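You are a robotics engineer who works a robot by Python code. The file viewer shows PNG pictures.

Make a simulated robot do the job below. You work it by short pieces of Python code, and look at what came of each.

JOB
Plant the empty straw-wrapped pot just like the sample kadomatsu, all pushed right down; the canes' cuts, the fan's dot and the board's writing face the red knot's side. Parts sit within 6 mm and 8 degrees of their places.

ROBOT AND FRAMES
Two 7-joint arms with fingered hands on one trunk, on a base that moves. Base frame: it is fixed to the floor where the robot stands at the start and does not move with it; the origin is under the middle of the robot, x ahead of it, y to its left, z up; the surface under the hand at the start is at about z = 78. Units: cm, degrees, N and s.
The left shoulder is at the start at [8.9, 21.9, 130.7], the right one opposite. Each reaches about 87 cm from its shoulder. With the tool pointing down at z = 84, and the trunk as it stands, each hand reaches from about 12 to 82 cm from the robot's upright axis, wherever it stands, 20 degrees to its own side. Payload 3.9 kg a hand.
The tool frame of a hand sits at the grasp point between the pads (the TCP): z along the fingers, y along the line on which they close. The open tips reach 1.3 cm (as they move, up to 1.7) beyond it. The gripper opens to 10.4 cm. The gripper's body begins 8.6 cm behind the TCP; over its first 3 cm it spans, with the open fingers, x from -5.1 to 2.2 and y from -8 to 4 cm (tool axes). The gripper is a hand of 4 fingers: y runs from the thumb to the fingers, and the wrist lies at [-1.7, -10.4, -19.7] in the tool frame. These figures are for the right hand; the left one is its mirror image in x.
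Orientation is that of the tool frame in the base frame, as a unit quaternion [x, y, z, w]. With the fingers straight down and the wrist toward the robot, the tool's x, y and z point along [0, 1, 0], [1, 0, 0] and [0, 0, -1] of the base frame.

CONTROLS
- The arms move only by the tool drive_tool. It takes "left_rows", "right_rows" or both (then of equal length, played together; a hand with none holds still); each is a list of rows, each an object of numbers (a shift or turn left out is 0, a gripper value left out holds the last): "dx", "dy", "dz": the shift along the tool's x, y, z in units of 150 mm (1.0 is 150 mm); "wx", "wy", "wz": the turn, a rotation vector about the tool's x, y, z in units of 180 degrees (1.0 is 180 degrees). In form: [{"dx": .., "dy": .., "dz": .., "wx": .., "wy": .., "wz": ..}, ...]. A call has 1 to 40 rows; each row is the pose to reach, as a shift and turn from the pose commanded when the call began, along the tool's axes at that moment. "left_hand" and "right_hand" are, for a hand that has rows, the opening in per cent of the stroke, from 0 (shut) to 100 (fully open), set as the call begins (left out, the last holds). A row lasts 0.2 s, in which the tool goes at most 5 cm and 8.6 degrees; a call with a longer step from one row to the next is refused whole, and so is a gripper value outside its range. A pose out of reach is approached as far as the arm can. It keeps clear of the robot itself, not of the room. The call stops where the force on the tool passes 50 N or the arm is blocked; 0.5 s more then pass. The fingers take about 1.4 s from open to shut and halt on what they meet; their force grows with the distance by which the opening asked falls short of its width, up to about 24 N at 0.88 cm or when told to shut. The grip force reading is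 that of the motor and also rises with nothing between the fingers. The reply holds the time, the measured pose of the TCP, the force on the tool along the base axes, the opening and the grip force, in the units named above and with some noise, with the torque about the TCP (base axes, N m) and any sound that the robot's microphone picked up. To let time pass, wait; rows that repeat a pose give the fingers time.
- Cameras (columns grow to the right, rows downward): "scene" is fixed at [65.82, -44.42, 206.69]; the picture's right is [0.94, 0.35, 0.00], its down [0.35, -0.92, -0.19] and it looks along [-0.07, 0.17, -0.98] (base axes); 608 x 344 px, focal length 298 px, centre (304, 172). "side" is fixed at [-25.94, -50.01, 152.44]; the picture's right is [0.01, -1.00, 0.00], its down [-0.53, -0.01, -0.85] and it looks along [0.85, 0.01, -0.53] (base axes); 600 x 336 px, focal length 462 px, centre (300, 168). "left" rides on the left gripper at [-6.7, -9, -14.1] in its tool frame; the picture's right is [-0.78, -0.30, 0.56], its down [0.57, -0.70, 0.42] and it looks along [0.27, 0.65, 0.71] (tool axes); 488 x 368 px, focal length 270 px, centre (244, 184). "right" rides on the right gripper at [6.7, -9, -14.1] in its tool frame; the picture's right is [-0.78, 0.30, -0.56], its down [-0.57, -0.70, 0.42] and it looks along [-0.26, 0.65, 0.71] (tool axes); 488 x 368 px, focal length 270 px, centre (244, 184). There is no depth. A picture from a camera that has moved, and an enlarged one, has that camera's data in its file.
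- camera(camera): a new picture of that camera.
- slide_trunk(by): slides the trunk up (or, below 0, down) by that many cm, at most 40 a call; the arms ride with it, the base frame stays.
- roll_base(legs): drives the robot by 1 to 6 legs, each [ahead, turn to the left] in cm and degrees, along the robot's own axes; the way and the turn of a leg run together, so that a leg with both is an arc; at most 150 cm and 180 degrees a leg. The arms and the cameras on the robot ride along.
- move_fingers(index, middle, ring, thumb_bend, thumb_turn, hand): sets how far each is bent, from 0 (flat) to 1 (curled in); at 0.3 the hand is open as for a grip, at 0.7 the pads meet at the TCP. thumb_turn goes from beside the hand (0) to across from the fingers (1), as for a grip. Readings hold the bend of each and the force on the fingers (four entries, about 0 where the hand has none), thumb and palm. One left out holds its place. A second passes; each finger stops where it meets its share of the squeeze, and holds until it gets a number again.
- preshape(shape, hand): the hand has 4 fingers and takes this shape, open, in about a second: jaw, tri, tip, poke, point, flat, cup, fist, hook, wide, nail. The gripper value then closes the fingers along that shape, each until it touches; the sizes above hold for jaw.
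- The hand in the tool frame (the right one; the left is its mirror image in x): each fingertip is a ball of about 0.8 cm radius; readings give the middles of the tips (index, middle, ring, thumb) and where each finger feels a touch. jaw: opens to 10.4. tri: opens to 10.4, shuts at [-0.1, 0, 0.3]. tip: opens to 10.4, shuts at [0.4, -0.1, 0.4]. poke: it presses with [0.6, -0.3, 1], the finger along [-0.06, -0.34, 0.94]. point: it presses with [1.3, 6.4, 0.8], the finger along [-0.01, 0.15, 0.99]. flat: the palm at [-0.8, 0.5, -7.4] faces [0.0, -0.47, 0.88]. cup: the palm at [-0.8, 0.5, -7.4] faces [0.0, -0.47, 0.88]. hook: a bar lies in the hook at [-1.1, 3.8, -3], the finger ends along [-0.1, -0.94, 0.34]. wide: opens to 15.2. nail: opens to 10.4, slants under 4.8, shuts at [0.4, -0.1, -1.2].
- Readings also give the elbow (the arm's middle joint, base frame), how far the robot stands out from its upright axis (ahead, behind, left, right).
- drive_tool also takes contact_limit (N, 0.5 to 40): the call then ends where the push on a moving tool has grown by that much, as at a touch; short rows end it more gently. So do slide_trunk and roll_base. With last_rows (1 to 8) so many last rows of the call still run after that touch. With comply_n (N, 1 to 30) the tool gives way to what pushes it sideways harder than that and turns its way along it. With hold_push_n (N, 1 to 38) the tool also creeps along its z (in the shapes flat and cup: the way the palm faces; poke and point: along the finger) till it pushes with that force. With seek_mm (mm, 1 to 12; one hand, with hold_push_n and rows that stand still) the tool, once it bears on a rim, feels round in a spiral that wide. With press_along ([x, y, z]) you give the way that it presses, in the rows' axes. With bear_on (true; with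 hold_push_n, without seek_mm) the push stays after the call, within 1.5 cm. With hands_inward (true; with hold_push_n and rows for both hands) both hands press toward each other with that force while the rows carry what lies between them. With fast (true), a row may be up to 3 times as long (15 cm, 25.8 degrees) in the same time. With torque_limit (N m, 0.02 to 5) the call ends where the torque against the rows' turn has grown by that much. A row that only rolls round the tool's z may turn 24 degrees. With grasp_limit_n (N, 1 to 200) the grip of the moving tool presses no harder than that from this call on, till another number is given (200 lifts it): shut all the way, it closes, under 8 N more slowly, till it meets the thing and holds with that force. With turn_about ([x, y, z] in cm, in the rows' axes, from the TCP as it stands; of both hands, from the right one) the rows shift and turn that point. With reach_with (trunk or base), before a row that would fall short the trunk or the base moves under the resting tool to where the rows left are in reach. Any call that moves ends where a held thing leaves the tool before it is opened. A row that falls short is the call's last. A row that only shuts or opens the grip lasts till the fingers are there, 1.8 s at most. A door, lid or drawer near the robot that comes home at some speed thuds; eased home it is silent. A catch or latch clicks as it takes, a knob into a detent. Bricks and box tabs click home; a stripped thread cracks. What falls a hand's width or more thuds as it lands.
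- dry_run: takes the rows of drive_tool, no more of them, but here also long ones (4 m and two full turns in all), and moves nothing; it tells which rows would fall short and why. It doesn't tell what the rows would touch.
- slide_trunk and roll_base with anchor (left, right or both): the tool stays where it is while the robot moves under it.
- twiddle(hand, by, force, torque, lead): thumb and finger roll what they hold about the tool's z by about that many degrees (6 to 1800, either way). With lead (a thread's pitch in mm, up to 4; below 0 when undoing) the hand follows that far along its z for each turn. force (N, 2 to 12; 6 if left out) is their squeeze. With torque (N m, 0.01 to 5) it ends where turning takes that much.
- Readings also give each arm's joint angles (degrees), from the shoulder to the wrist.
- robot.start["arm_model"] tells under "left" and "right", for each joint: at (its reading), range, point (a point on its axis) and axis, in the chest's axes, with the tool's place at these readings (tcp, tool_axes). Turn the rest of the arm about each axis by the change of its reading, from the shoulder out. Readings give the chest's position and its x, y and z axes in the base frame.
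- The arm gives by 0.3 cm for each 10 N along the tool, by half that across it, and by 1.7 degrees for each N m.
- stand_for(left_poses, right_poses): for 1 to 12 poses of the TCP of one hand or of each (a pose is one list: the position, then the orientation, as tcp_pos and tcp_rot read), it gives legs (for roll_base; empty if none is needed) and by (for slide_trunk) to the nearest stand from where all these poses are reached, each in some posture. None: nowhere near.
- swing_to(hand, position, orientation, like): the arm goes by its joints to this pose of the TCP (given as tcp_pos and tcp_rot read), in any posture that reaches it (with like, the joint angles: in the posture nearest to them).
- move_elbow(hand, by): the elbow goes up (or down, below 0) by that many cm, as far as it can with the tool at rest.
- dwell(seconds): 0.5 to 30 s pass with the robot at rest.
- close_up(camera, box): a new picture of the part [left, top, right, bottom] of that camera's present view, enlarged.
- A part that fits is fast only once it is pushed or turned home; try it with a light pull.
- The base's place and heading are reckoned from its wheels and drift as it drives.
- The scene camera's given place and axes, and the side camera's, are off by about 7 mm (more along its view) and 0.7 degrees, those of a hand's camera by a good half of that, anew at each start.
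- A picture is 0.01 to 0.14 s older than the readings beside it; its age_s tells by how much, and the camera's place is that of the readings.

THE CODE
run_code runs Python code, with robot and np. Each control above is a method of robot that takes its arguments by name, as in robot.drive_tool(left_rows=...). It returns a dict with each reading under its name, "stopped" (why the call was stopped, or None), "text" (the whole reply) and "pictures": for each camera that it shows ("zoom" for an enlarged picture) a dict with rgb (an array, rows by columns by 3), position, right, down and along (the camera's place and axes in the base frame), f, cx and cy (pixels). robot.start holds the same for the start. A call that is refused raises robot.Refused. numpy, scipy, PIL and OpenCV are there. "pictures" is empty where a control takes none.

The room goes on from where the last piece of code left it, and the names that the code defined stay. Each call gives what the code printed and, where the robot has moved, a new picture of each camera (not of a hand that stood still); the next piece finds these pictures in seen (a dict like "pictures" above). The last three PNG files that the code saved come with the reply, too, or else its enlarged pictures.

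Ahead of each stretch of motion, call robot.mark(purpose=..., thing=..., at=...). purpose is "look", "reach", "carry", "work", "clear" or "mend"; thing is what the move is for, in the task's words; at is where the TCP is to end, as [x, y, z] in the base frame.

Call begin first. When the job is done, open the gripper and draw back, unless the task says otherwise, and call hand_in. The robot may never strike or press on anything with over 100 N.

Request:
begin()

```text
The code runs in /workdir/runs/start0.
time: 0.0
left_tcp_pos: [50.5, 2.02, 114.29]
left_tcp_rot: [0.707, 0.707, -0.001, 0.0]
left_wrist_force: [0.3, -0.1, -0.4]
left_wrist_torque: [0.01, 0.01, -0.02]
left_finger_gap: 10.36
left_finger_force: 0.1
left_shape: jaw
left_bend: [0.3, 0.3, 0.3, 0.3, 0.98]
left_finger forces: [0.0, 0.0, 0.0, 0.0, 0.1, 0.0]
left_fingertips: [[-1.28, 5.93, 0.32], [1.12, 5.95, 0.36], [3.45, 5.98, 0.03], [0.02, -5.96, 0.11]]
left_joint angles: [69.3, 48.9, -49.2, 113.6, -126.9, 95.2, -111.3]
left_elbow: [33.93, 36.98, 127.83]
right_tcp_pos: [45.59, -31.47, 110.08]
right_tcp_rot: [0.708, 0.707, 0.0, 0.0]
right_wrist_force: [0.1, -0.2, 0.9]
right_wrist_torque: [-0.01, 0.0, 0.01]
right_finger_gap: 10.35
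right_finger_force: 0.1
right_shape: jaw
right_bend: [0.3, 0.3, 0.3, 0.3, 0.98]
right_finger forces: [0.1, 0.0, 0.0, 0.0, 0.0, 0.0]
right_fingertips: [[1.25, 5.88, 0.29], [-1.18, 5.98, 0.48], [-3.49, 5.89, -0.01], [-0.04, -6.03, 0.07]]
right_joint angles: [4.2, 142.2, -28.3, 143.7, 45.6, -16.5, 91.8]
right_elbow: [8.43, -41.37, 151.39]
trunk travel left (down, up): [-74.7, 19.3]
robot x, y, heading: [-0.04, -0.21, -0.1]
stands out: [58.2, 23.5, 43.9, 48.7]
chest position: [0.11, -0.06, 129.49]
chest axes: [[1.0, 0.0, -0.0002], [0.0, 1.0, 0.0001], [0.0002, -0.0001, 1.0]]
at 0 s; pictures: scene, right, left, side
```

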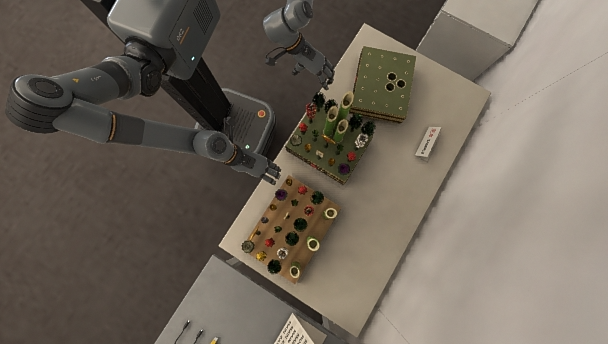

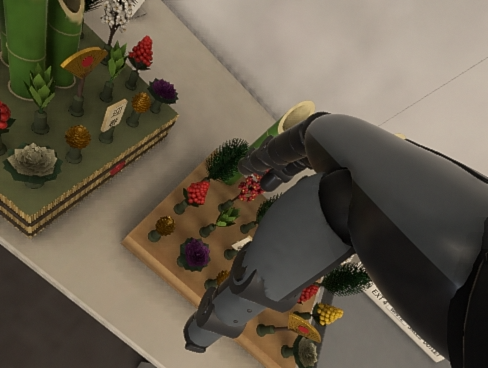

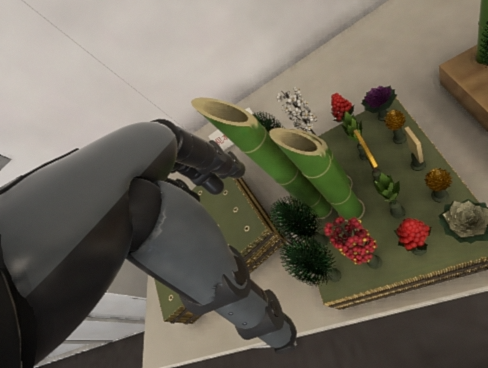

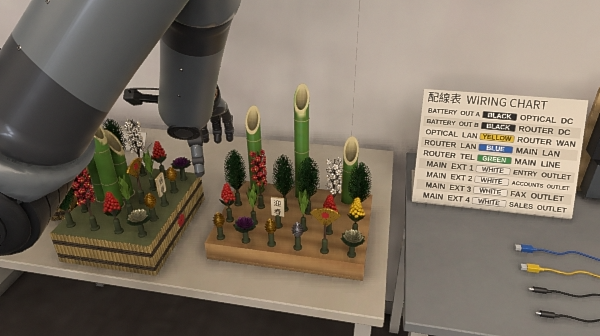

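```python
import numpy as np, cv2
from PIL import Image
print(robot.start.keys())
P={}
def zoom(cam,box,name=None):
    r=robot.close_up(camera=cam,box=box)
    p=r['pictures']['zoom']
    if name:
        P[name]=p
        Image.fromarray(p['rgb']).save(name+'.png')
    return p
p=zoom('scene',[270,85,385,195],'s_sample')
print({k:(v if k!='rgb' else v.shape) for k,v in p.items()})
p=zoom('scene',[335,35,430,130],'s_empty')
p=zoom('scene',[235,170,350,290],'s_tray')
print(robot.start['arm_model'])
```

```text
dict_keys(['stopped', 'text', 'time', 'left_tcp_pos', 'left_tcp_rot', 'left_wrist_force', 'left_wrist_torque', 'left_finger_gap', 'left_finger_force', 'left_shape', 'left_bend', 'left_finger forces', 'left_fingertips', 'left_joint angles', 'left_elbow', 'right_tcp_pos', 'right_tcp_rot', 'right_wrist_force', 'right_wrist_torque', 'right_finger_gap', 'right_finger_force', 'right_shape', 'right_bend', 'right_finger forces', 'right_fingertips', 'right_joint angles', 'right_elbow', 'trunk travel left (down, up)', 'robot x, y, heading', 'stands out', 'chest position', 'chest axes', 'pictures', 'arm_model'])
{'position': array([ 65.82, -44.42, 206.69]), 'right': array([0.9358, 0.3525, 0.    ]), 'down': array([ 0.3464, -0.9196, -0.1852]), 'along': array([-0.0653,  0.1733, -0.9827]), 'f': 930.9, 'cx': 230.5, 'cy': 272.1, 'age_s': 0.025, 'rgb': (344, 608, 3)}
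{'left': {'at': [69.29, 48.9, -49.21, 113.59, -126.92, 95.22, -111.28], 'range': [[-66.0, 170.0], [-23.0, 147.0], [-147.0, 147.0], [2.0, 144.0], [-164.0, 164.0], [-115.0, 115.0], [-172.0, 172.0]], 'point': [[6.98, 15.36, 0.01], [8.9, 21.92, 1.28], [15.8, 27.05, 0.13], [33.71, 36.76, -1.77], [39.16, 27.36, 1.35], [40.01, 3.62, 4.62], [43.32, 3.62, 0.23]], 'axis': [[0.0, -0.9554, -0.2955], [0.3534, -0.2764, 0.8937], [-0.7958, -0.591, 0.1319], [0.0536, -0.2858, -0.9568], [-0.2343, 0.9278, -0.2903], [0.7438, 0.3634, 0.561], [-0.6021, -0.0004, 0.7984]], 'slides': [False, False, False, False, False, False, False], 'tcp': [50.46, 1.95, -15.03], 'tool_axes': [[-0.0007, 1.0, -0.0001], [1.0, 0.0007, 0.0003], [0.0003, -0.0001, -1.0]]}, 'right': {'at': [4.15, 142.24, -28.26, 143.72, 45.56, -16.53, 91.81], 'range': [[-66.0, 170.0], [-23.0, 147.0], [-147.0, 147.0], [2.0, 144.0], [-164.0, 164.0], [-115.0, 115.0], [-172.0, 172.0]], 'point': [[6.98, -15.34, 0.01], [7.13, -22.29, 0.01], [6.77, -27.61, 6.86], [8.62, -41.07, 22.16], [16.94, -39.91, 14.59], [35.07, -33.14, 0.43], [38.38, -33.15, -3.97]], 'axis': [[0.0, -0.9553, 0.2956], [-0.9974, -0.0214, -0.0693], [-0.0417, -0.6128, 0.7892], [0.42, 0.7059, 0.5703], [0.5701, 0.2838, -0.771], [0.7982, 0.031, 0.6016], [0.6019, -0.0006, -0.7986]], 'slides': [False, False, False, False, False, False, False], 'tcp': [45.52, -31.47, -19.23], 'tool_axes': [[0.0009, 1.0, -0.0001], [1.0, -0.0009, 0.0001], [0.0001, -0.0001, -1.0]]}}
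at 0 s; pictures: s_sample.png, s_empty.png, s_tray.png
```

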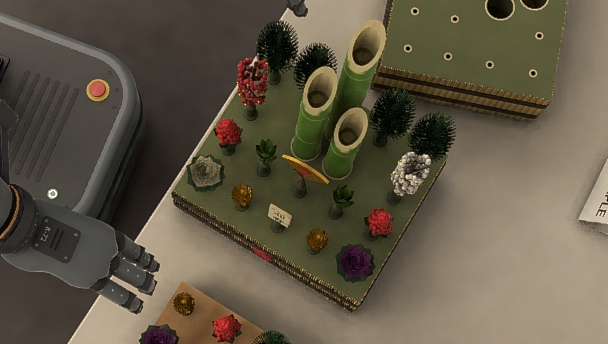

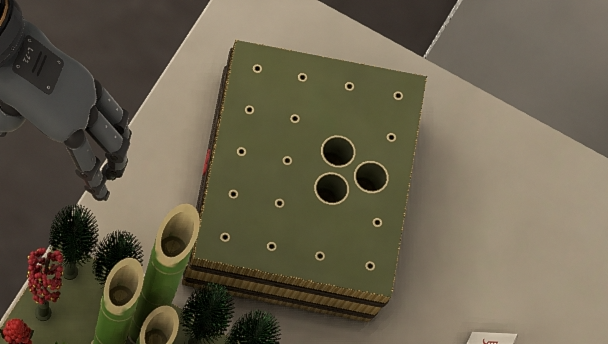

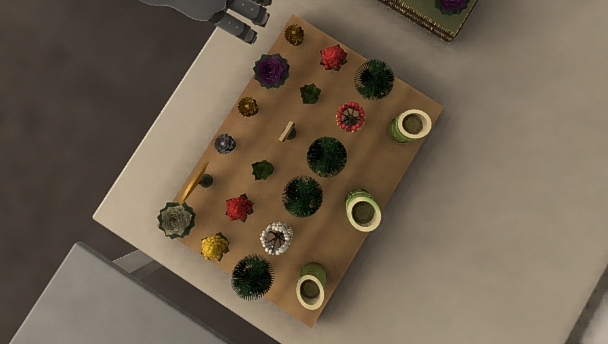

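```python
p=zoom('side',[40,110,215,280],'d_sample')
p=zoom('side',[200,130,385,285],'d_tray')
p=zoom('side',[200,70,385,190],'d_tray_up')
print({k:(v if k!='rgb' else v.shape) for k,v in p.items()})
```

```text
{'position': array([-25.94, -50.01, 152.44]), 'right': array([ 0.0142, -0.9999,  0.    ]), 'down': array([-0.5315, -0.0075, -0.847 ]), 'along': array([ 0.8469,  0.012 , -0.5316]), 'f': 1292.4, 'cx': 321.0, 'cy': 274.4, 'age_s': 0.022, 'rgb': (336, 600, 3)}
at 0 s; pictures: d_sample.png, d_tray.png, d_tray_up.png
```

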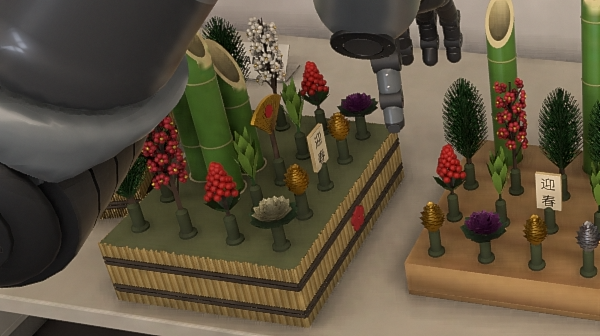

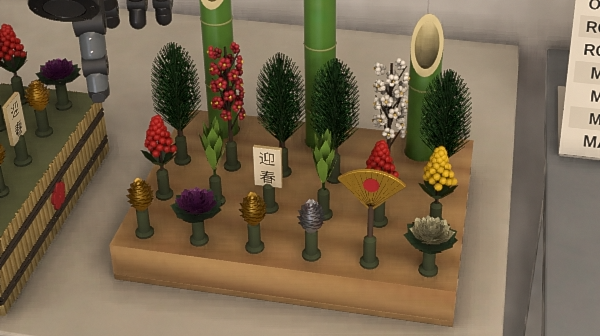

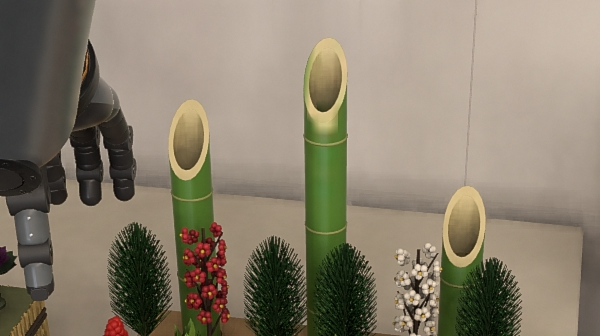

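```python
p=zoom('left',[180,60,488,320],'l_sample')
p=zoom('right',[0,0,244,245],'r_sample')
p=zoom('scene',[280,120,381,190],'s_sample2')
```

```text
at 0 s; pictures: l_sample.png, r_sample.png, s_sample2.png
```

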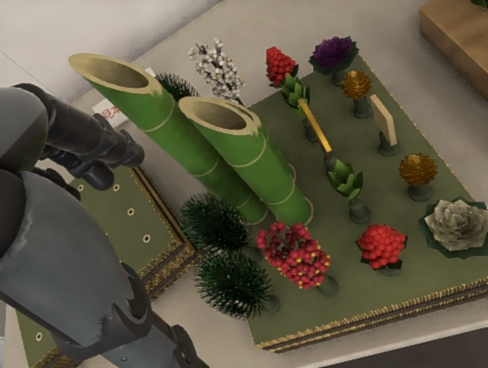

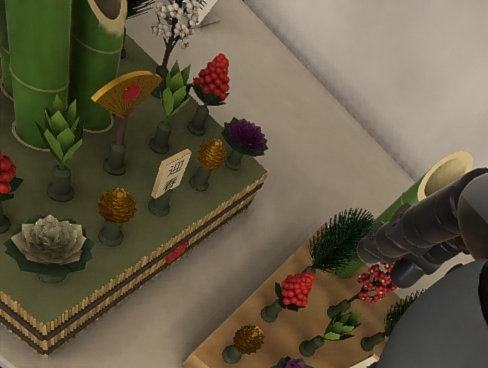

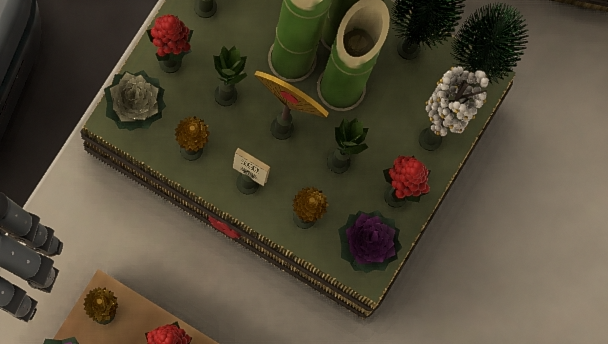

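```python
from scipy.spatial.transform import Rotation as Rot
def ray(p,u,v):
    d=np.array(p['along'])+np.array(p['right'])*(u-p['cx'])/p['f']+np.array(p['down'])*(v-p['cy'])/p['f']
    return np.array(p['position'],float),d/np.linalg.norm(d)
def onz(p,u,v,z):
    o,d=ray(p,u,v); return o+d*(z-o[2])/d[2]
def proj(p,X):
    X=np.asarray(X,float)-p['position']
    z=X@p['along']
    return np.stack([p['cx']+p['f']*(X@p['right'])/z,p['cy']+p['f']*(X@p['down'])/z],-1)
def tri(obs):
    A=np.zeros((3,3));b=np.zeros(3)
    for p,u,v in obs:
        o,d=ray(p,u,v);M=np.eye(3)-np.outer(d,d);A+=M;b+=M@o
    X=np.linalg.solve(A,b)
    return X,[np.round(proj(p,X)-[u,v],1) for p,u,v in obs]
def mosaic(cam,box,name=None,k=6):
    base=robot.camera(camera=cam)['pictures'][cam]
    H,W=base['rgb'].shape[:2]
    l,t,r,b=box
    out=np.zeros((int((b-t)*k),int((r-l)*k),3),np.uint8)
    f=base['f']*k; cx=(base['cx']-l)*k; cy=(base['cy']-t)*k
    tw,th=W/k,H/k
    xs=np.arange(l,r,tw-4); ys=np.arange(t,b,th-4)
    for y in ys:
        for x in xs:
            x0=min(max(x,0),W-tw); y0=min(max(y,0),H-th)
            p=robot.close_up(camera=cam,box=[float(x0),float(y0),float(x0+tw),float(y0+th)])['pictures']['zoom']
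            s=f/p['f']
            M=np.array([[s,0,cx-s*p['cx']+0.5*(s-1)],[0,s,cy-s*p['cy']+0.5*(s-1)]])
            w=cv2.warpAffine(p['rgb'],M,(out.shape[1],out.shape[0]),flags=cv2.INTER_LINEAR)
            m=cv2.warpAffine(np.ones(p['rgb'].shape[:2],np.uint8)*255,M,(out.shape[1],out.shape[0]))
            m=cv2.erode(m,np.ones((5,5),np.uint8))>250
            out[m]=w[m]
    q=dict(base); q.update(rgb=out,f=f,cx=cx,cy=cy)
    if name:
        P[name]=q; Image.fromarray(out).save(name+'.png')
    return q
q=mosaic('scene',[275,40,430,190],'m_scene_pots')
q=mosaic('scene',[235,168,350,290],'m_scene_tray')
q=mosaic('side',[200,78,380,285],'m_side_tray')
```

```text
at 0 s; pictures: m_scene_pots.png, m_scene_tray.png, m_side_tray.png
```

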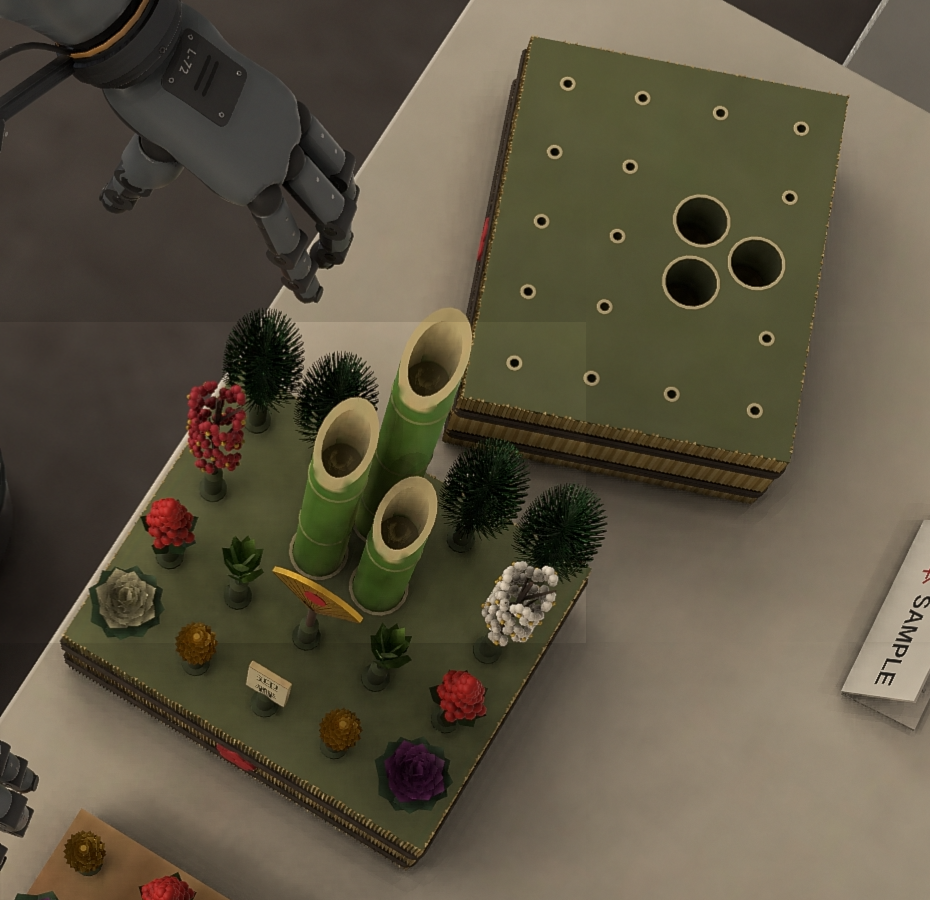

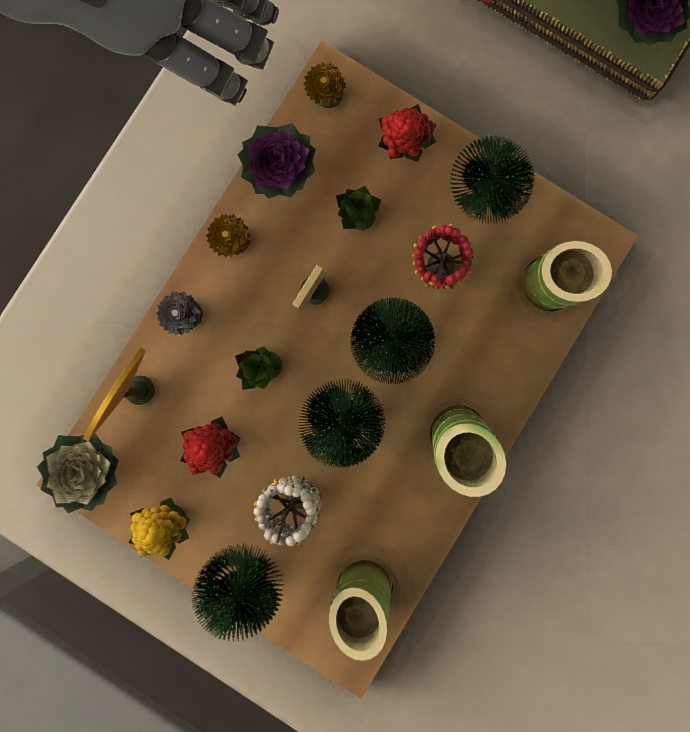

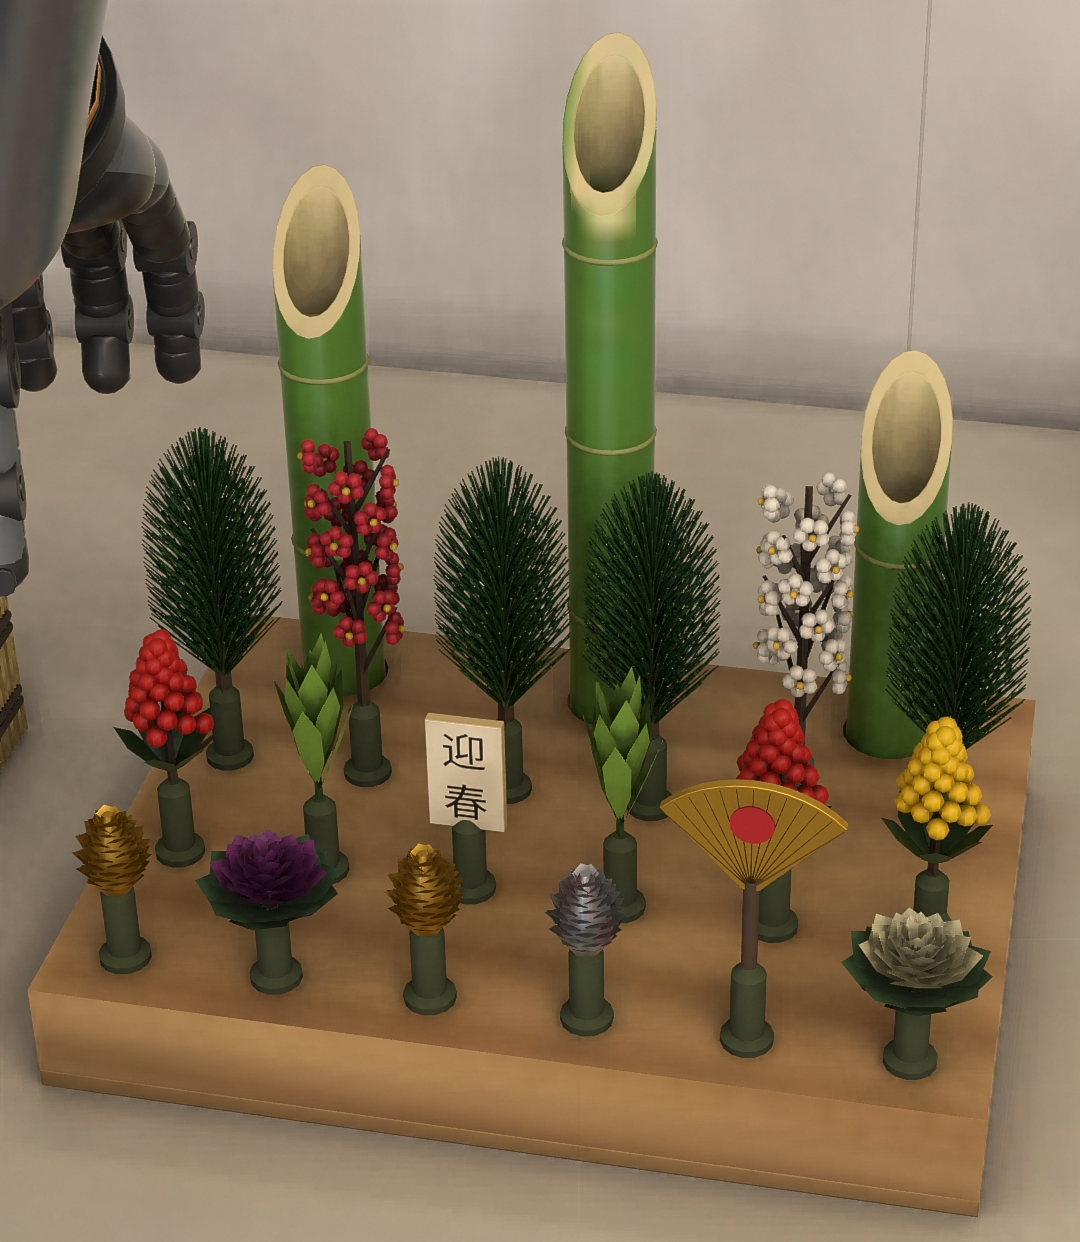

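```python
np.set_printoptions(precision=2,suppress=True,linewidth=150)
S=P['m_scene_tray'];D=P['m_side_tray'];SP=P['m_scene_pots']
for n,a,b in [('FL',(323,41),(29,988)),('BL',(636,236),(277,617)),('BR',(362,698),(1035,700)),('FR',(37,484),(988,1118)),
  ('gold1 top',(325,83),(107,808)),('gold2 top',(228,235),(423,848)),('silver top',(175,313),(585,868)),
  ('fan base',(139,390),(747,1037)),('board base',(315,291),(470,886))]:
    print(n,tri([(S,*a),(D,*b)]))
q=mosaic('side',[45,115,210,280],'m_side_sample')
q=mosaic('right',[0,0,200,245],'m_right_sample',k=4)
q=mosaic('left',[180,70,488,320],'m_left_sample',k=4)
```

```text
FL (array([ 52.22, -26.86,  83.53]), [array([-2.4, 10.8]), array([-21.1,  -0.7])])
BL (array([ 77.22, -32.62,  83.53]), [array([-5.4, 20.3]), array([-32.1,  -1.2])])
BR (array([ 70.23, -66.48,  84.14]), [array([-4. ,  9.5]), array([-14.9,   1.6])])
FR (array([ 45.12, -61.66,  84.15]), [array([-5.7, 11.9]), array([-24. ,   1.6])])
gold1 top (array([ 54.1 , -30.3 ,  90.53]), [array([-2.1,  8.9]), array([-16.7,  -0.5])])
gold2 top (array([ 51.79, -41.89,  90.61]), [array([-3.3, 10.5]), array([-19.7,   0.2])])
silver top (array([ 50.46, -47.71,  90.82]), [array([-3.8, 10.4]), array([-19.6,   0.7])])
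fan base (array([ 49.2 , -53.5 ,  84.11]), [array([-4.3, 10.6]), array([-20.6,   1. ])])
board base (array([ 57.91, -43.1 ,  83.88]), [array([-3. ,  9.5]), array([-17.1,   0.3])])
at 0 s; pictures: m_side_sample.png, m_right_sample.png, m_left_sample.png
```

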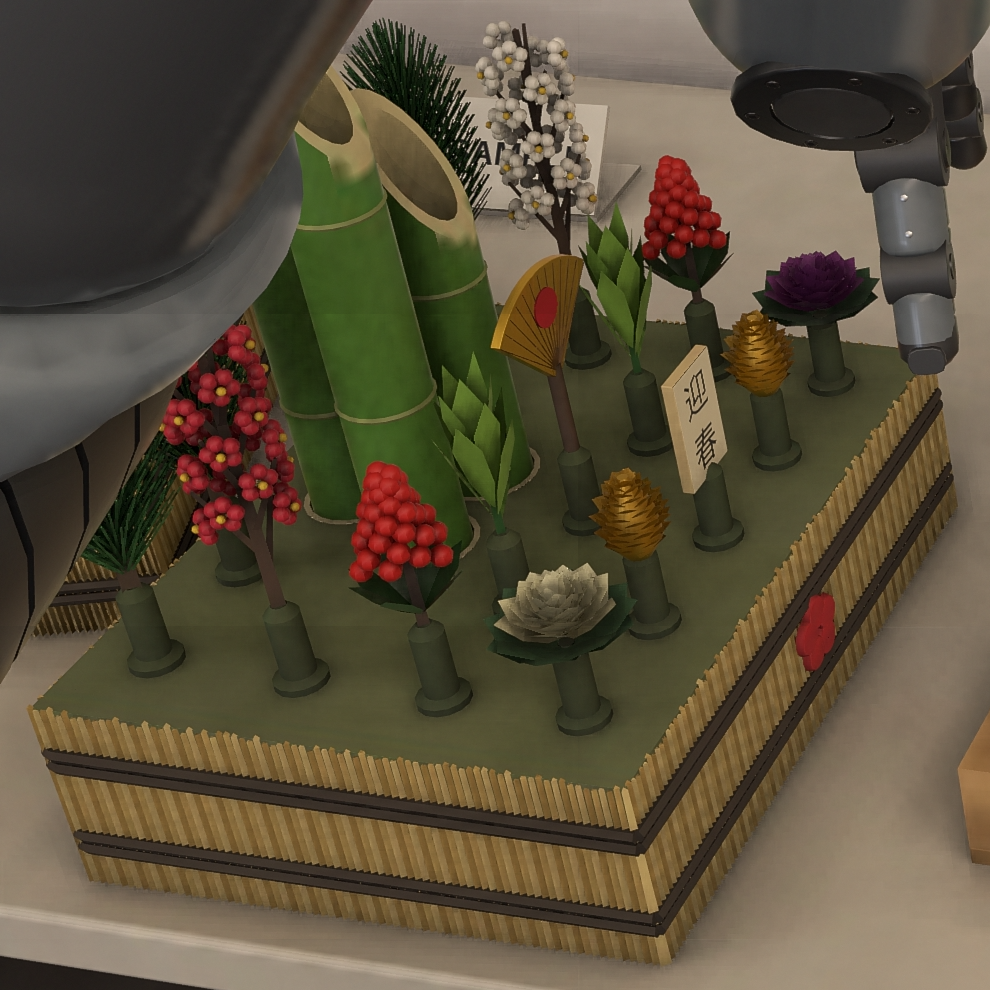

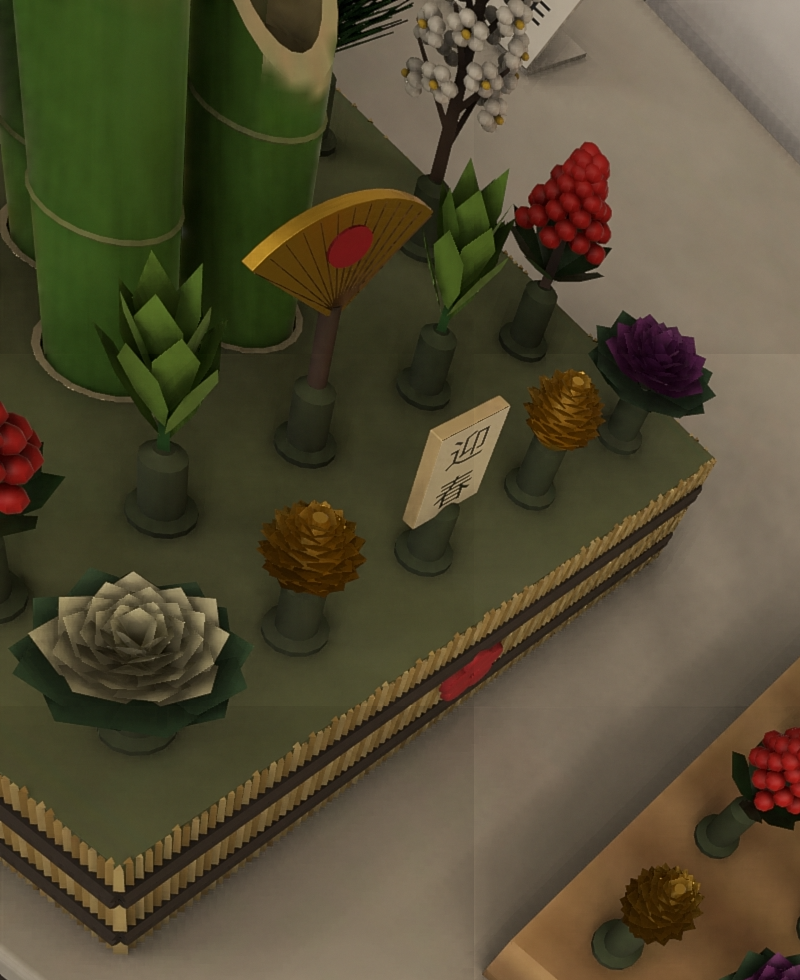

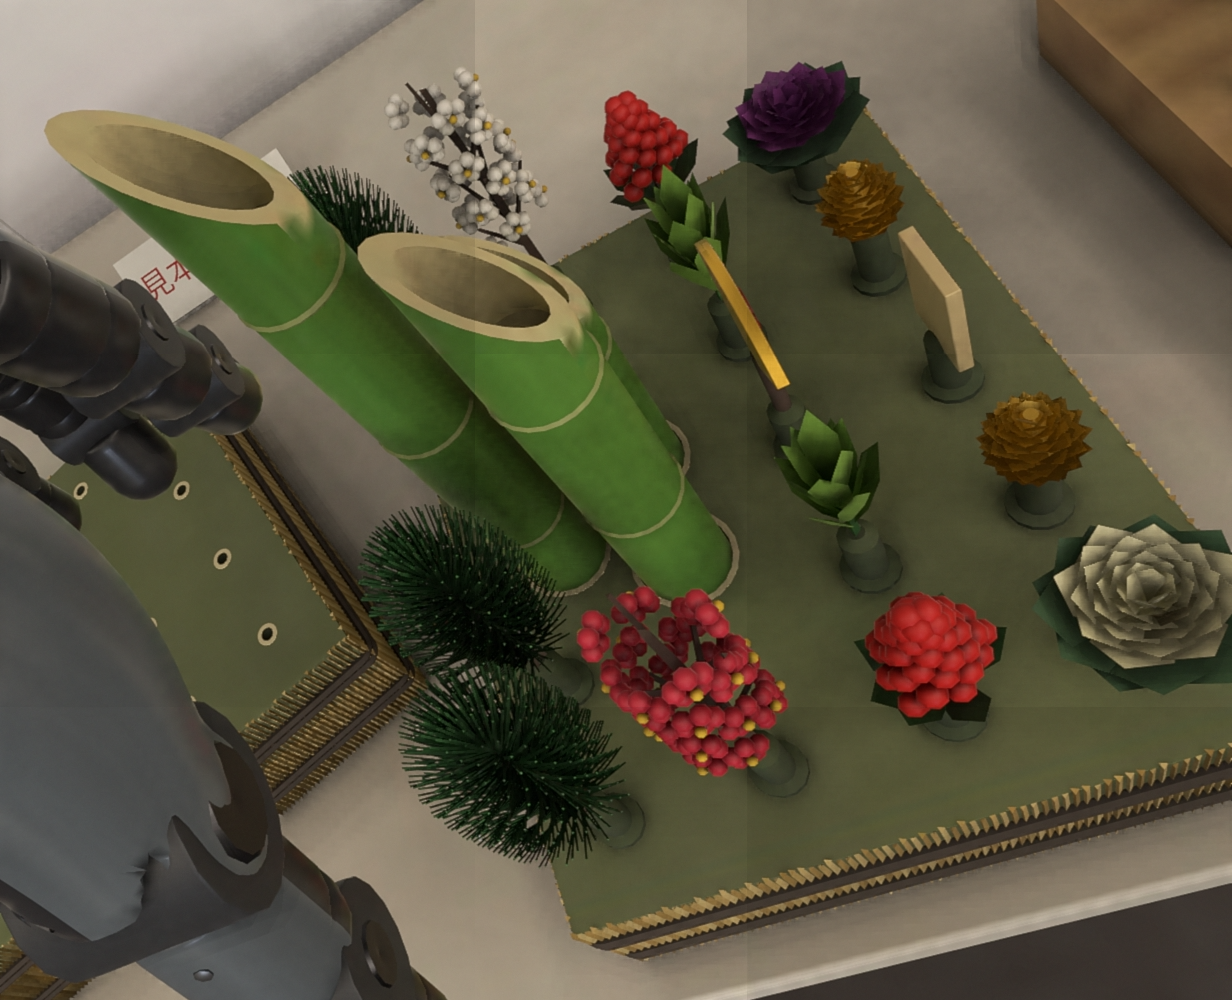

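```python
from scipy.optimize import least_squares
CAM={'m_scene_pots':'scene','m_scene_tray':'scene','m_side_tray':'side','m_side_sample':'side','m_right_sample':'right','m_left_sample':'left'}
COR={c:np.zeros(6) for c in ['scene','side','left','right']}
def Rcam(p):
    R=np.array([p['right'],p['down'],p['along']],float).T
    U,_,V=np.linalg.svd(R); return U@V
def corr(p,c):
    R=Rcam(p); q=dict(p)
    q['position']=np.array(p['position'])+R@c[:3]
    R2=R@Rot.from_rotvec(np.radians(c[3:])).as_matrix()
    q['right'],q['down'],q['along']=R2.T
    return q
def C(name): return corr(P[name],COR[CAM[name]])
sp,st,dt,ds,rs,ls='m_scene_pots','m_scene_tray','m_side_tray','m_side_sample','m_right_sample','m_left_sample'
OBS={
'tFL':[(st,323,41),(dt,29,988),(sp,81,809),(rs,514,940)],
'tBL':[(st,636,236),(dt,277,617)],
'tBR':[(st,362,698),(dt,1035,700)],
'tFR':[(st,37,484),(dt,988,1118)],
't_g1top':[(st,325,83),(dt,107,808),(rs,680,880)],
't_g2top':[(st,228,235),(dt,423,848)],
't_svtop':[(st,175,313),(dt,585,868)],
't_fan':[(st,139,390),(dt,747,1036)],
't_board':[(st,315,291),(dt,470,885)],
't_g1':[(dt,125,953),(rs,617,943)],
't_b1':[(dt,180,848),(rs,717,835)],
'sFL':[(sp,62,638),(ds,628,790),(rs,119,866)],
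'sFR':[(sp,418,852),(rs,714,460),(ls,866,108)],
'sBL':[(ds,30,706),(ls,573,936)],
's_g1top':[(sp,196,640),(ds,627,473),(rs,321,511),(ls,1031,405)],
's_g2top':[(sp,341,728),(ds,756,315),(rs,577,378),(ls,851,167)],
's_g1':[(sp,195,661),(ds,652,617),(rs,295,627),(ls,1040,501)],
's_g2':[(sp,335,745),(ds,777,452),(rs,530,486),(ls,878,273)],
's_board':[(sp,264,703),(ds,718,532),(rs,424,550),(ls,953,377)],
's_fan':[(sp,306,636),(ds,588,518),(rs,305,441)],
's_l1':[(sp,237,595),(rs,162,509),(ls,871,566)],
's_l2':[(sp,375,677),(ds,651,438),(rs,424,385)],
's_b1':[(sp,169,554),(ds,444,695),(ls,955,714)],
's_b2':[(sp,443,720),(rs,523,340)],
's_rp':[(sp,212,487),(ds,301,676),(ls,780,768)],
's_wp':[(sp,486,650),(ds,588,352)],
's_p1':[(sp,257,420),(ds,157,655),(ls,618,820)],
's_wc':[(ds,584,713),(rs,138,727)],
's_pc':[(ds,831,379),(rs,619,434)],
}
PLANES={'sflange':[k for k in OBS if k.startswith('s_') and not k.endswith('top')],'ttop':['tFL','tBL','tBR','tFR'],'tflange':['t_fan','t_board','t_g1','t_b1'],'stop':['sFL','sFR','sBL']}
VERT=[('s_g1','s_g1top'),('s_g2','s_g2top'),('t_g1','t_g1top')]
def BA(verbose=True):
    global PT
    keys=list(OBS); cams=list(COR)
    X0=[tri([(C(n),u,v) for n,u,v in OBS[k]])[0] for k in keys]
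    x0=np.concatenate([np.concatenate([COR[c] for c in cams]),np.ravel(X0)])
    def res(x):
        co={c:x[6*i:6*i+6] for i,c in enumerate(cams)}
        X=dict(zip(keys,x[24:].reshape(-1,3)))
        pc={n:corr(P[n],co[CAM[n]]) for n in CAM}
        r=[]
        for k in keys:
            for n,u,v in OBS[k]: r+=list((proj(pc[n],X[k])-[u,v])/2.0)
        for c in cams:
            s=np.array([.5,.5,.9,.5,.5,.5])*(1 if c in('scene','side') else .55)
            r+=list(co[c]/s)
        for pl in PLANES.values():
            z=np.array([X[k][2] for k in pl]); r+=list((z-z.mean())/0.04)
        for a,b in VERT: r+=list((X[a]-X[b])[:2]/0.08)
        return np.array(r)
    s=least_squares(res,x0,loss='soft_l1')
    for i,c in enumerate(cams): COR[c]=s.x[6*i:6*i+6]
    PT=dict(zip(keys,s.x[24:].reshape(-1,3)))
    if verbose:
        print(COR, s.cost)
        for k in keys: print(k,PT[k],[np.round(proj(C(n),PT[k])-[u,v],0) for n,u,v in OBS[k]])
BA()
```

```text
{'scene': array([ 0.25, -0.26,  0.01, -0.45, -0.01, -0.58]), 'side': array([-0.5 ,  0.27, -0.04, -0.06, -0.13,  0.31]), 'left': array([-0.03,  0.06, -0.01,  0.28, -0.13,  0.02]), 'right': array([ 0.46,  0.1 ,  0.19,  0.03, -0.14,  0.05])} 36.52953757907906
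tFL [ 52.44 -26.72  82.91] [array([-2.,  1.]), array([1., 1.]), array([0., 1.]), array([-1., -1.])]
tBL [ 77.75 -33.02  82.9 ] [array([-7., 21.]), array([-3., -3.])]
tBR [ 71.22 -66.53  82.91] [array([0., 0.]), array([0., 0.])]
tFR [ 45.84 -61.82  82.91] [array([-0.,  2.]), array([-1.,  0.])]
t_g1top [ 54.39 -29.99  89.93] [array([ 0., -3.]), array([-0.,  0.]), array([1., 2.])]
t_g2top [ 52.26 -41.75  89.82] [array([ 0., -0.]), array([ 0., -0.])]
t_svtop [ 50.98 -47.61  89.96] [array([ 0., -0.]), array([ 0., -0.])]
t_fan [ 49.84 -53.48  83.06] [array([1., 0.]), array([0., 0.])]
t_board [ 58.45 -42.93  83.06] [array([ 0., -1.]), array([ 1., -0.])]
t_g1 [ 54.33 -30.01  83.05] [array([-0., -0.]), array([ 0., -1.])]
t_b1 [ 60.66 -31.21  83.06] [array([0., 0.]), array([-0., -0.])]
sFL [ 47.12 -16.37  86.5 ] [array([ 1., -1.]), array([-1., -1.]), array([1., 2.])]
sFR [ 75.15 -21.66  86.5 ] [array([-1., -1.]), array([-1.,  3.]), array([-3., -4.])]
sBL [51.39  6.8  86.51] [array([0., 1.]), array([-1., -0.])]
s_g1top [ 56.43 -14.86  93.56] [array([ 1., -3.]), array([-3., -1.]), array([1., 1.]), array([0., 2.])]
s_g2top [ 67.38 -16.88  93.49] [array([ 3., -3.]), array([-2., -0.]), array([3., 0.]), array([1., 2.])]
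s_g1 [ 56.37 -14.79  86.81] [array([0., 1.]), array([2., 1.]), array([-0., -1.]), array([ 0., -1.])]
s_g2 [ 67.37 -16.82  86.81] [array([-1.,  0.]), array([ 1., -0.]), array([ 1., -1.]), array([ 0., -0.])]
s_board [ 61.85 -15.81  86.81] [array([0., 0.]), array([ 1., -0.]), array([-0., -0.]), array([0., 1.])]
s_fan [ 62.85 -10.32  86.8 ] [array([-0.,  0.]), array([ 0., -2.]), array([-1.,  0.])]
s_l1 [57.39 -9.33 86.81] [array([0., 1.]), array([-1., -0.]), array([ 0., -1.])]
s_l2 [ 68.36 -11.31  86.81] [array([0., 0.]), array([ 1., -0.]), array([-1.,  0.])]
s_b1 [51.81 -8.29 86.8 ] [array([-1.,  1.]), array([-2.,  0.]), array([ 0., -1.])]
s_b2 [ 73.75 -12.39  86.81] [array([ 1., -1.]), array([0., 1.])]
s_rp [52.9  -2.65 86.81] [array([-1.,  1.]), array([-0., -1.]), array([-0.,  1.])]
s_wp [74.86 -6.69 86.81] [array([ 1., -0.]), array([0., 1.])]
s_p1 [54.04  3.21 86.81] [array([-1.,  0.]), array([-0.,  0.]), array([-0., -0.])]
s_wc [ 50.78 -13.9   86.81] [array([2., 1.]), array([-1., -1.])]
s_pc [ 72.75 -17.83  86.81] [array([1., 1.]), array([-0., -1.])]
at 0 s; pictures: none, as the robot has not moved
```

```python
del OBS['tBL']; PLANES['ttop'].remove('tBL'); BA(False); print(COR)
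def ringfit(p,u,v,r,light=True):
    g=p['rgb'].astype(float)[:,:,0]
    x0,y0=int(u-r),int(v-r); w=g[y0:y0+2*r+1,x0:x0+2*r+1]
    th=(w.max()+np.median(w))/2
    m=(w>th).astype(np.uint8)
    cs,_=cv2.findContours(m,cv2.RETR_EXTERNAL,cv2.CHAIN_APPROX_NONE)
    c=max(cs,key=cv2.contourArea)
    e=cv2.fitEllipse(c)
    return e[0][0]+x0+.5,e[0][1]+y0+.5,e[1]
H0={'wc':(567,83),'g1':(555,152),'board':(541,221),'g2':(528,291),'pc':(514,363),
'b1':(642,98),'l1':(630,166),'fan':(617,236),'l2':(604,306),'b2':(591,378),
'rp':(720,113),'wp':(671,394),'p1':(801,128),'p2':(789,197),'p3':(766,338),'p4':(754,410),
'cM':(701,220),'cS':(691,282),'cT':(757,263)}
HP={}
for k,(u,v) in H0.items():
    if k[0]=='c': uu,vv,e=u+.5,v+.5,0
    else: uu,vv,e=ringfit(P[sp],u,v,14)
    HP[k]=(uu,vv); print(k,round(uu,1),round(vv,1),e,onz(C(sp),uu,vv,86.55))
for uv in [(531,37),(848,96),(789,463),(459,398)]: print(onz(C(sp),*uv,86.5))
# crops
im=P[sp]['rgb'][150:330,600:810]
Image.fromarray(cv2.resize(im,None,fx=5,fy=5,interpolation=cv2.INTER_CUBIC)).save('crop.png')
```

```text
{'scene': array([ 0.26, -0.33, -0.03, -0.49, -0.02, -0.6 ]), 'side': array([-0.58,  0.12, -0.13, -0.15, -0.06,  0.26]), 'left': array([-0.01,  0.07,  0.03,  0.26, -0.12,  0.01]), 'right': array([ 0.45,  0.12,  0.23,  0.  , -0.14,  0.03])}
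wc 567.7 83.7 (13.165213584899902, 14.311623573303223) [66.14 36.08 86.55]
g1 554.7 152.0 (13.222097396850586, 14.518708229064941) [67.03 30.57 86.55]
board 541.5 221.1 (13.283596992492676, 14.469412803649902) [67.92 25.07 86.55]
g2 528.1 291.7 (13.645028114318848, 14.81058120727539) [68.82 19.54 86.55]
pc 514.3 363.0 (13.595606803894043, 15.229814529418945) [69.7  14.02 86.55]
b1 642.6 98.1 (13.139766693115234, 14.621795654296875) [71.65 36.99 86.55]
l1 630.2 166.7 (13.240863800048828, 14.438310623168945) [72.55 31.47 86.55]
fan 617.5 236.1 (13.410538673400879, 14.55259895324707) [73.44 25.96 86.55]
l2 604.5 306.6 (14.016847610473633, 14.38972282409668) [74.32 20.45 86.55]
b2 591.4 378.3 (13.67251968383789, 15.113251686096191) [75.21 14.93 86.55]
rp 720.5 113.0 (13.072183609008789, 14.488054275512695) [77.37 37.93 86.55]
wp 671.6 394.2 (13.92598819732666, 14.727438926696777) [80.93 15.86 86.55]
p1 801.3 128.6 (12.964081764221191, 14.528298377990723) [83.28 38.89 86.55]
p2 789.8 197.7 (13.246480941772461, 14.746079444885254) [84.16 33.37 86.55]
p3 766.7 338.6 (13.784409523010254, 14.895136833190918) [85.95 22.35 86.55]
p4 754.8 410.7 (13.950891494750977, 15.154170036315918) [86.84 16.83 86.55]
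cM 701.5 220.5 0 [78.73 29.33 86.55]
cS 691.5 282.5 0 [79.57 24.48 86.55]
cT 757.5 263.5 0 [83.55 27.61 86.55]
[62.37 38.71 86.5 ]
[85.69 42.67 86.5 ]
[90.31 14.01 86.5 ]
[66.9  10.12 86.5 ]
at 0 s; pictures: crop.png
```

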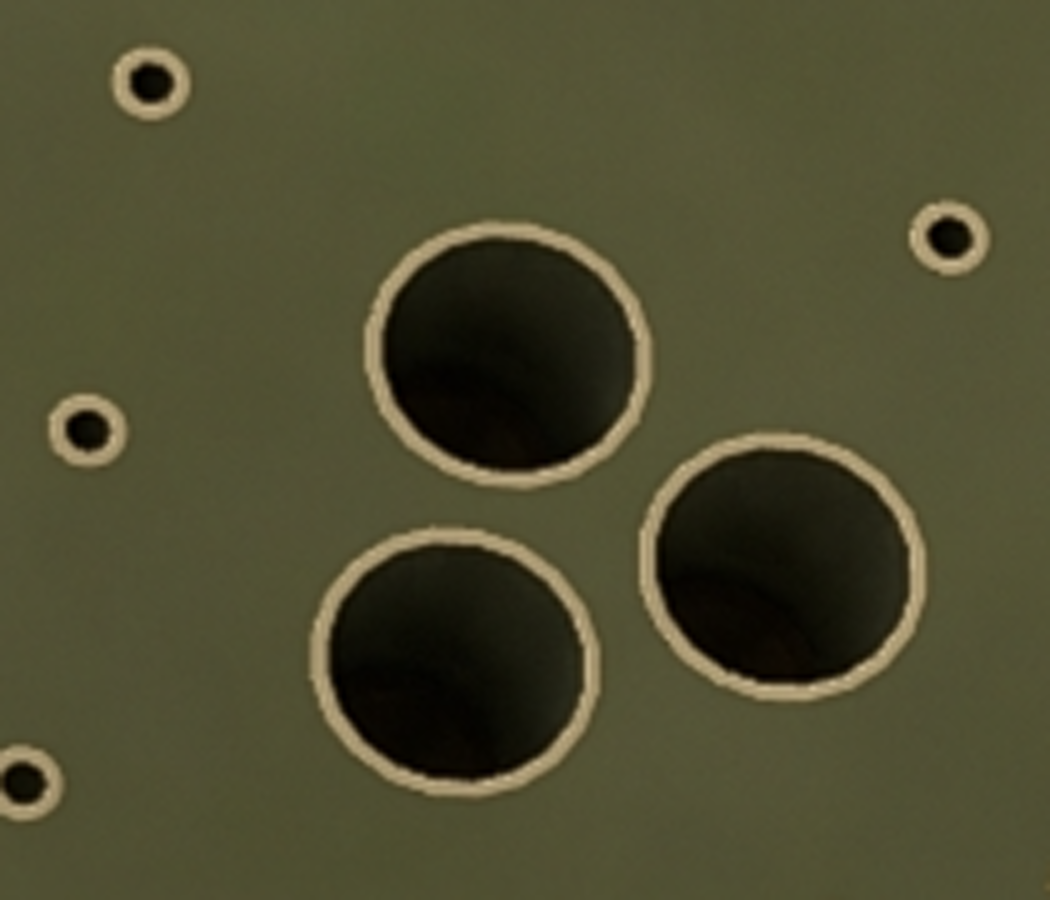

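```python
cD=C(dt);cS=C(st)
zf=np.mean([PT[k][2] for k in PLANES['tflange']]); print('flange z',zf, PT['tFL'], PT['s_g1'],PT['sFL'])
TR={'g1':((125,953),(107,805),(74,152,860)),'pc':((276,973),(270,832),(196,340,882)),'g2':((430,993),(423,843),(387,463,893)),'sv':((587,1015),(585,863),(547,624,912)),
'fan':((747,1036),(755,781),(661,848,815)),'wc':((910,1058),(918,910),(842,993,963)),
'b1':((180,848),(159,631),(124,205,712)),'l1':((323,866),(320,634),(277,350,690)),'board':((470,885),(465,716),(427,505,770)),'l2':((620,903),(625,670),(585,660,730)),'b2':((773,922),(781,700),(737,829,785)),'yb':((930,942),(944,717),(896,990,800)),
'p1':((229,752),(203,428),(142,280,550)),'rp':((368,768),(347,440),(300,403,550)),'p2':((507,785),(500,457),(434,570,585)),'p3':((650,802),(653,473),(585,721,600)),'wp':((793,820),(808,485),(755,857,590)),'p4':((942,838),(966,503),(888,1031,630)),
'cM':((345,672),(322,166),(274,361,260)),'cT':((612,703),(616,33),(563,657,150)),'cS':((890,733),(911,351),(861,953,440))}
def onvert(p,u,v,xy):
    o,d=ray(p,u,v); t=((xy[:2]-o[:2])@d[:2])/(d[:2]@d[:2]); return o+t*d
for k,(b,t,w) in TR.items():
    X=onz(cD,*b,zf); T=onvert(cD,*t,X); A=onvert(cD,w[0],w[2],X);B=onvert(cD,w[1],w[2],X)
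    print(k,X,'top',round(T[2]-82.8,2),'w',round(np.linalg.norm(A-B),2),'at',round(A[2]-82.8,1))
X=onz(cD,747,1036,zf)
for n,u,v in [('sleeve top',749,968),('fan bottom',750,885),('dot',752,825)]: print(n,onvert(cD,u,v,X)[2]-82.8)
print('sleeve w',np.linalg.norm(onvert(cD,731,1000,X)-onvert(cD,766,1000,X)),'flange w',np.linalg.norm(onvert(cD,720,1036,X)-onvert(cD,774,1036,X)))
base=corr(robot.start['pictures']['scene'],COR['scene'])
for uv in [(219,246),(365,23),(490,93),(357,338)]: print('table',onz(base,*uv,78))
for uv in [(275,113),(255,160),(228,88)]: print('base',onz(base,*uv,25))
for uv in [(213,255),(330,335)]: print('desk2',onz(base,*uv,76))
q=mosaic('scene',[0,0,300,200],'m_scene_robot',k=4)
q=mosaic('side',[80,40,260,200],'m_side_hand',k=5)
```

```text
flange z 82.96922034920104 [ 52.43 -26.75  82.87] [ 56.39 -14.8   86.71] [ 47.12 -16.39  86.41]
g1 [ 54.33 -30.04  82.97] top 7.25 w 2.87 at 5.0
pc [ 53.23 -35.92  82.97] top 6.87 w 5.28 at 5.0
g2 [ 52.15 -41.79  82.97] top 7.28 w 2.76 at 5.1
sv [ 50.99 -47.67  82.97] top 7.34 w 2.77 at 5.1
fan [ 49.9  -53.54  82.97] top 11.84 w 6.45 at 10.3
wc [ 48.79 -59.41  82.97] top 7.08 w 5.31 at 4.4
b1 [ 60.7  -31.24  82.97] top 10.63 w 3.1 at 7.1
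l1 [ 59.6  -37.07  82.97] top 11.23 w 2.76 at 8.8
board [ 58.47 -42.96  82.97] top 8.34 w 2.97 at 5.9
l2 [ 57.41 -48.85  82.97] top 11.21 w 2.8 at 8.5
b2 [ 56.32 -54.75  82.97] top 10.67 w 3.42 at 6.7
yb [ 55.19 -60.69  82.97] top 10.74 w 3.44 at 6.8
p1 [ 67.11 -32.39  82.97] top 15.82 w 5.47 at 10.6
rp [ 66.04 -38.32  82.97] top 15.94 w 4.05 at 11.1
p2 [ 64.92 -44.15  82.97] top 15.85 w 5.34 at 10.2
p3 [ 63.82 -50.03  82.97] top 15.82 w 5.29 at 10.1
wp [ 62.67 -55.82  82.97] top 16.0 w 3.9 at 11.2
p4 [ 61.55 -61.73  82.97] top 15.91 w 5.41 at 10.0
cM [ 72.98 -36.73  82.97] top 24.24 w 3.45 at 20.3
cT [ 70.74 -48.42  82.97] top 30.68 w 3.57 at 26.0
cS [ 68.64 -60.19  82.97] top 18.47 w 3.61 at 14.4
sleeve top 3.4280136514849033
fan bottom 7.254602278363663
dot 9.926686204344264
sleeve w 1.2673027067481473 flange w 1.9733421566072529
table [ 35.9  -64.83  78.  ]
table [58.74 56.44 78.  ]
table [124.42  43.31  78.  ]
table [101.92 -77.55  78.  ]
base [23.05 15.67 25.  ]
base [ 23.11 -17.5   25.  ]
base [-12.07  20.46  25.  ]
desk2 [ 34.58 -69.48  76.  ]
desk2 [ 91.87 -80.98  76.  ]
at 0 s; pictures: m_scene_robot.png, m_side_hand.png
```

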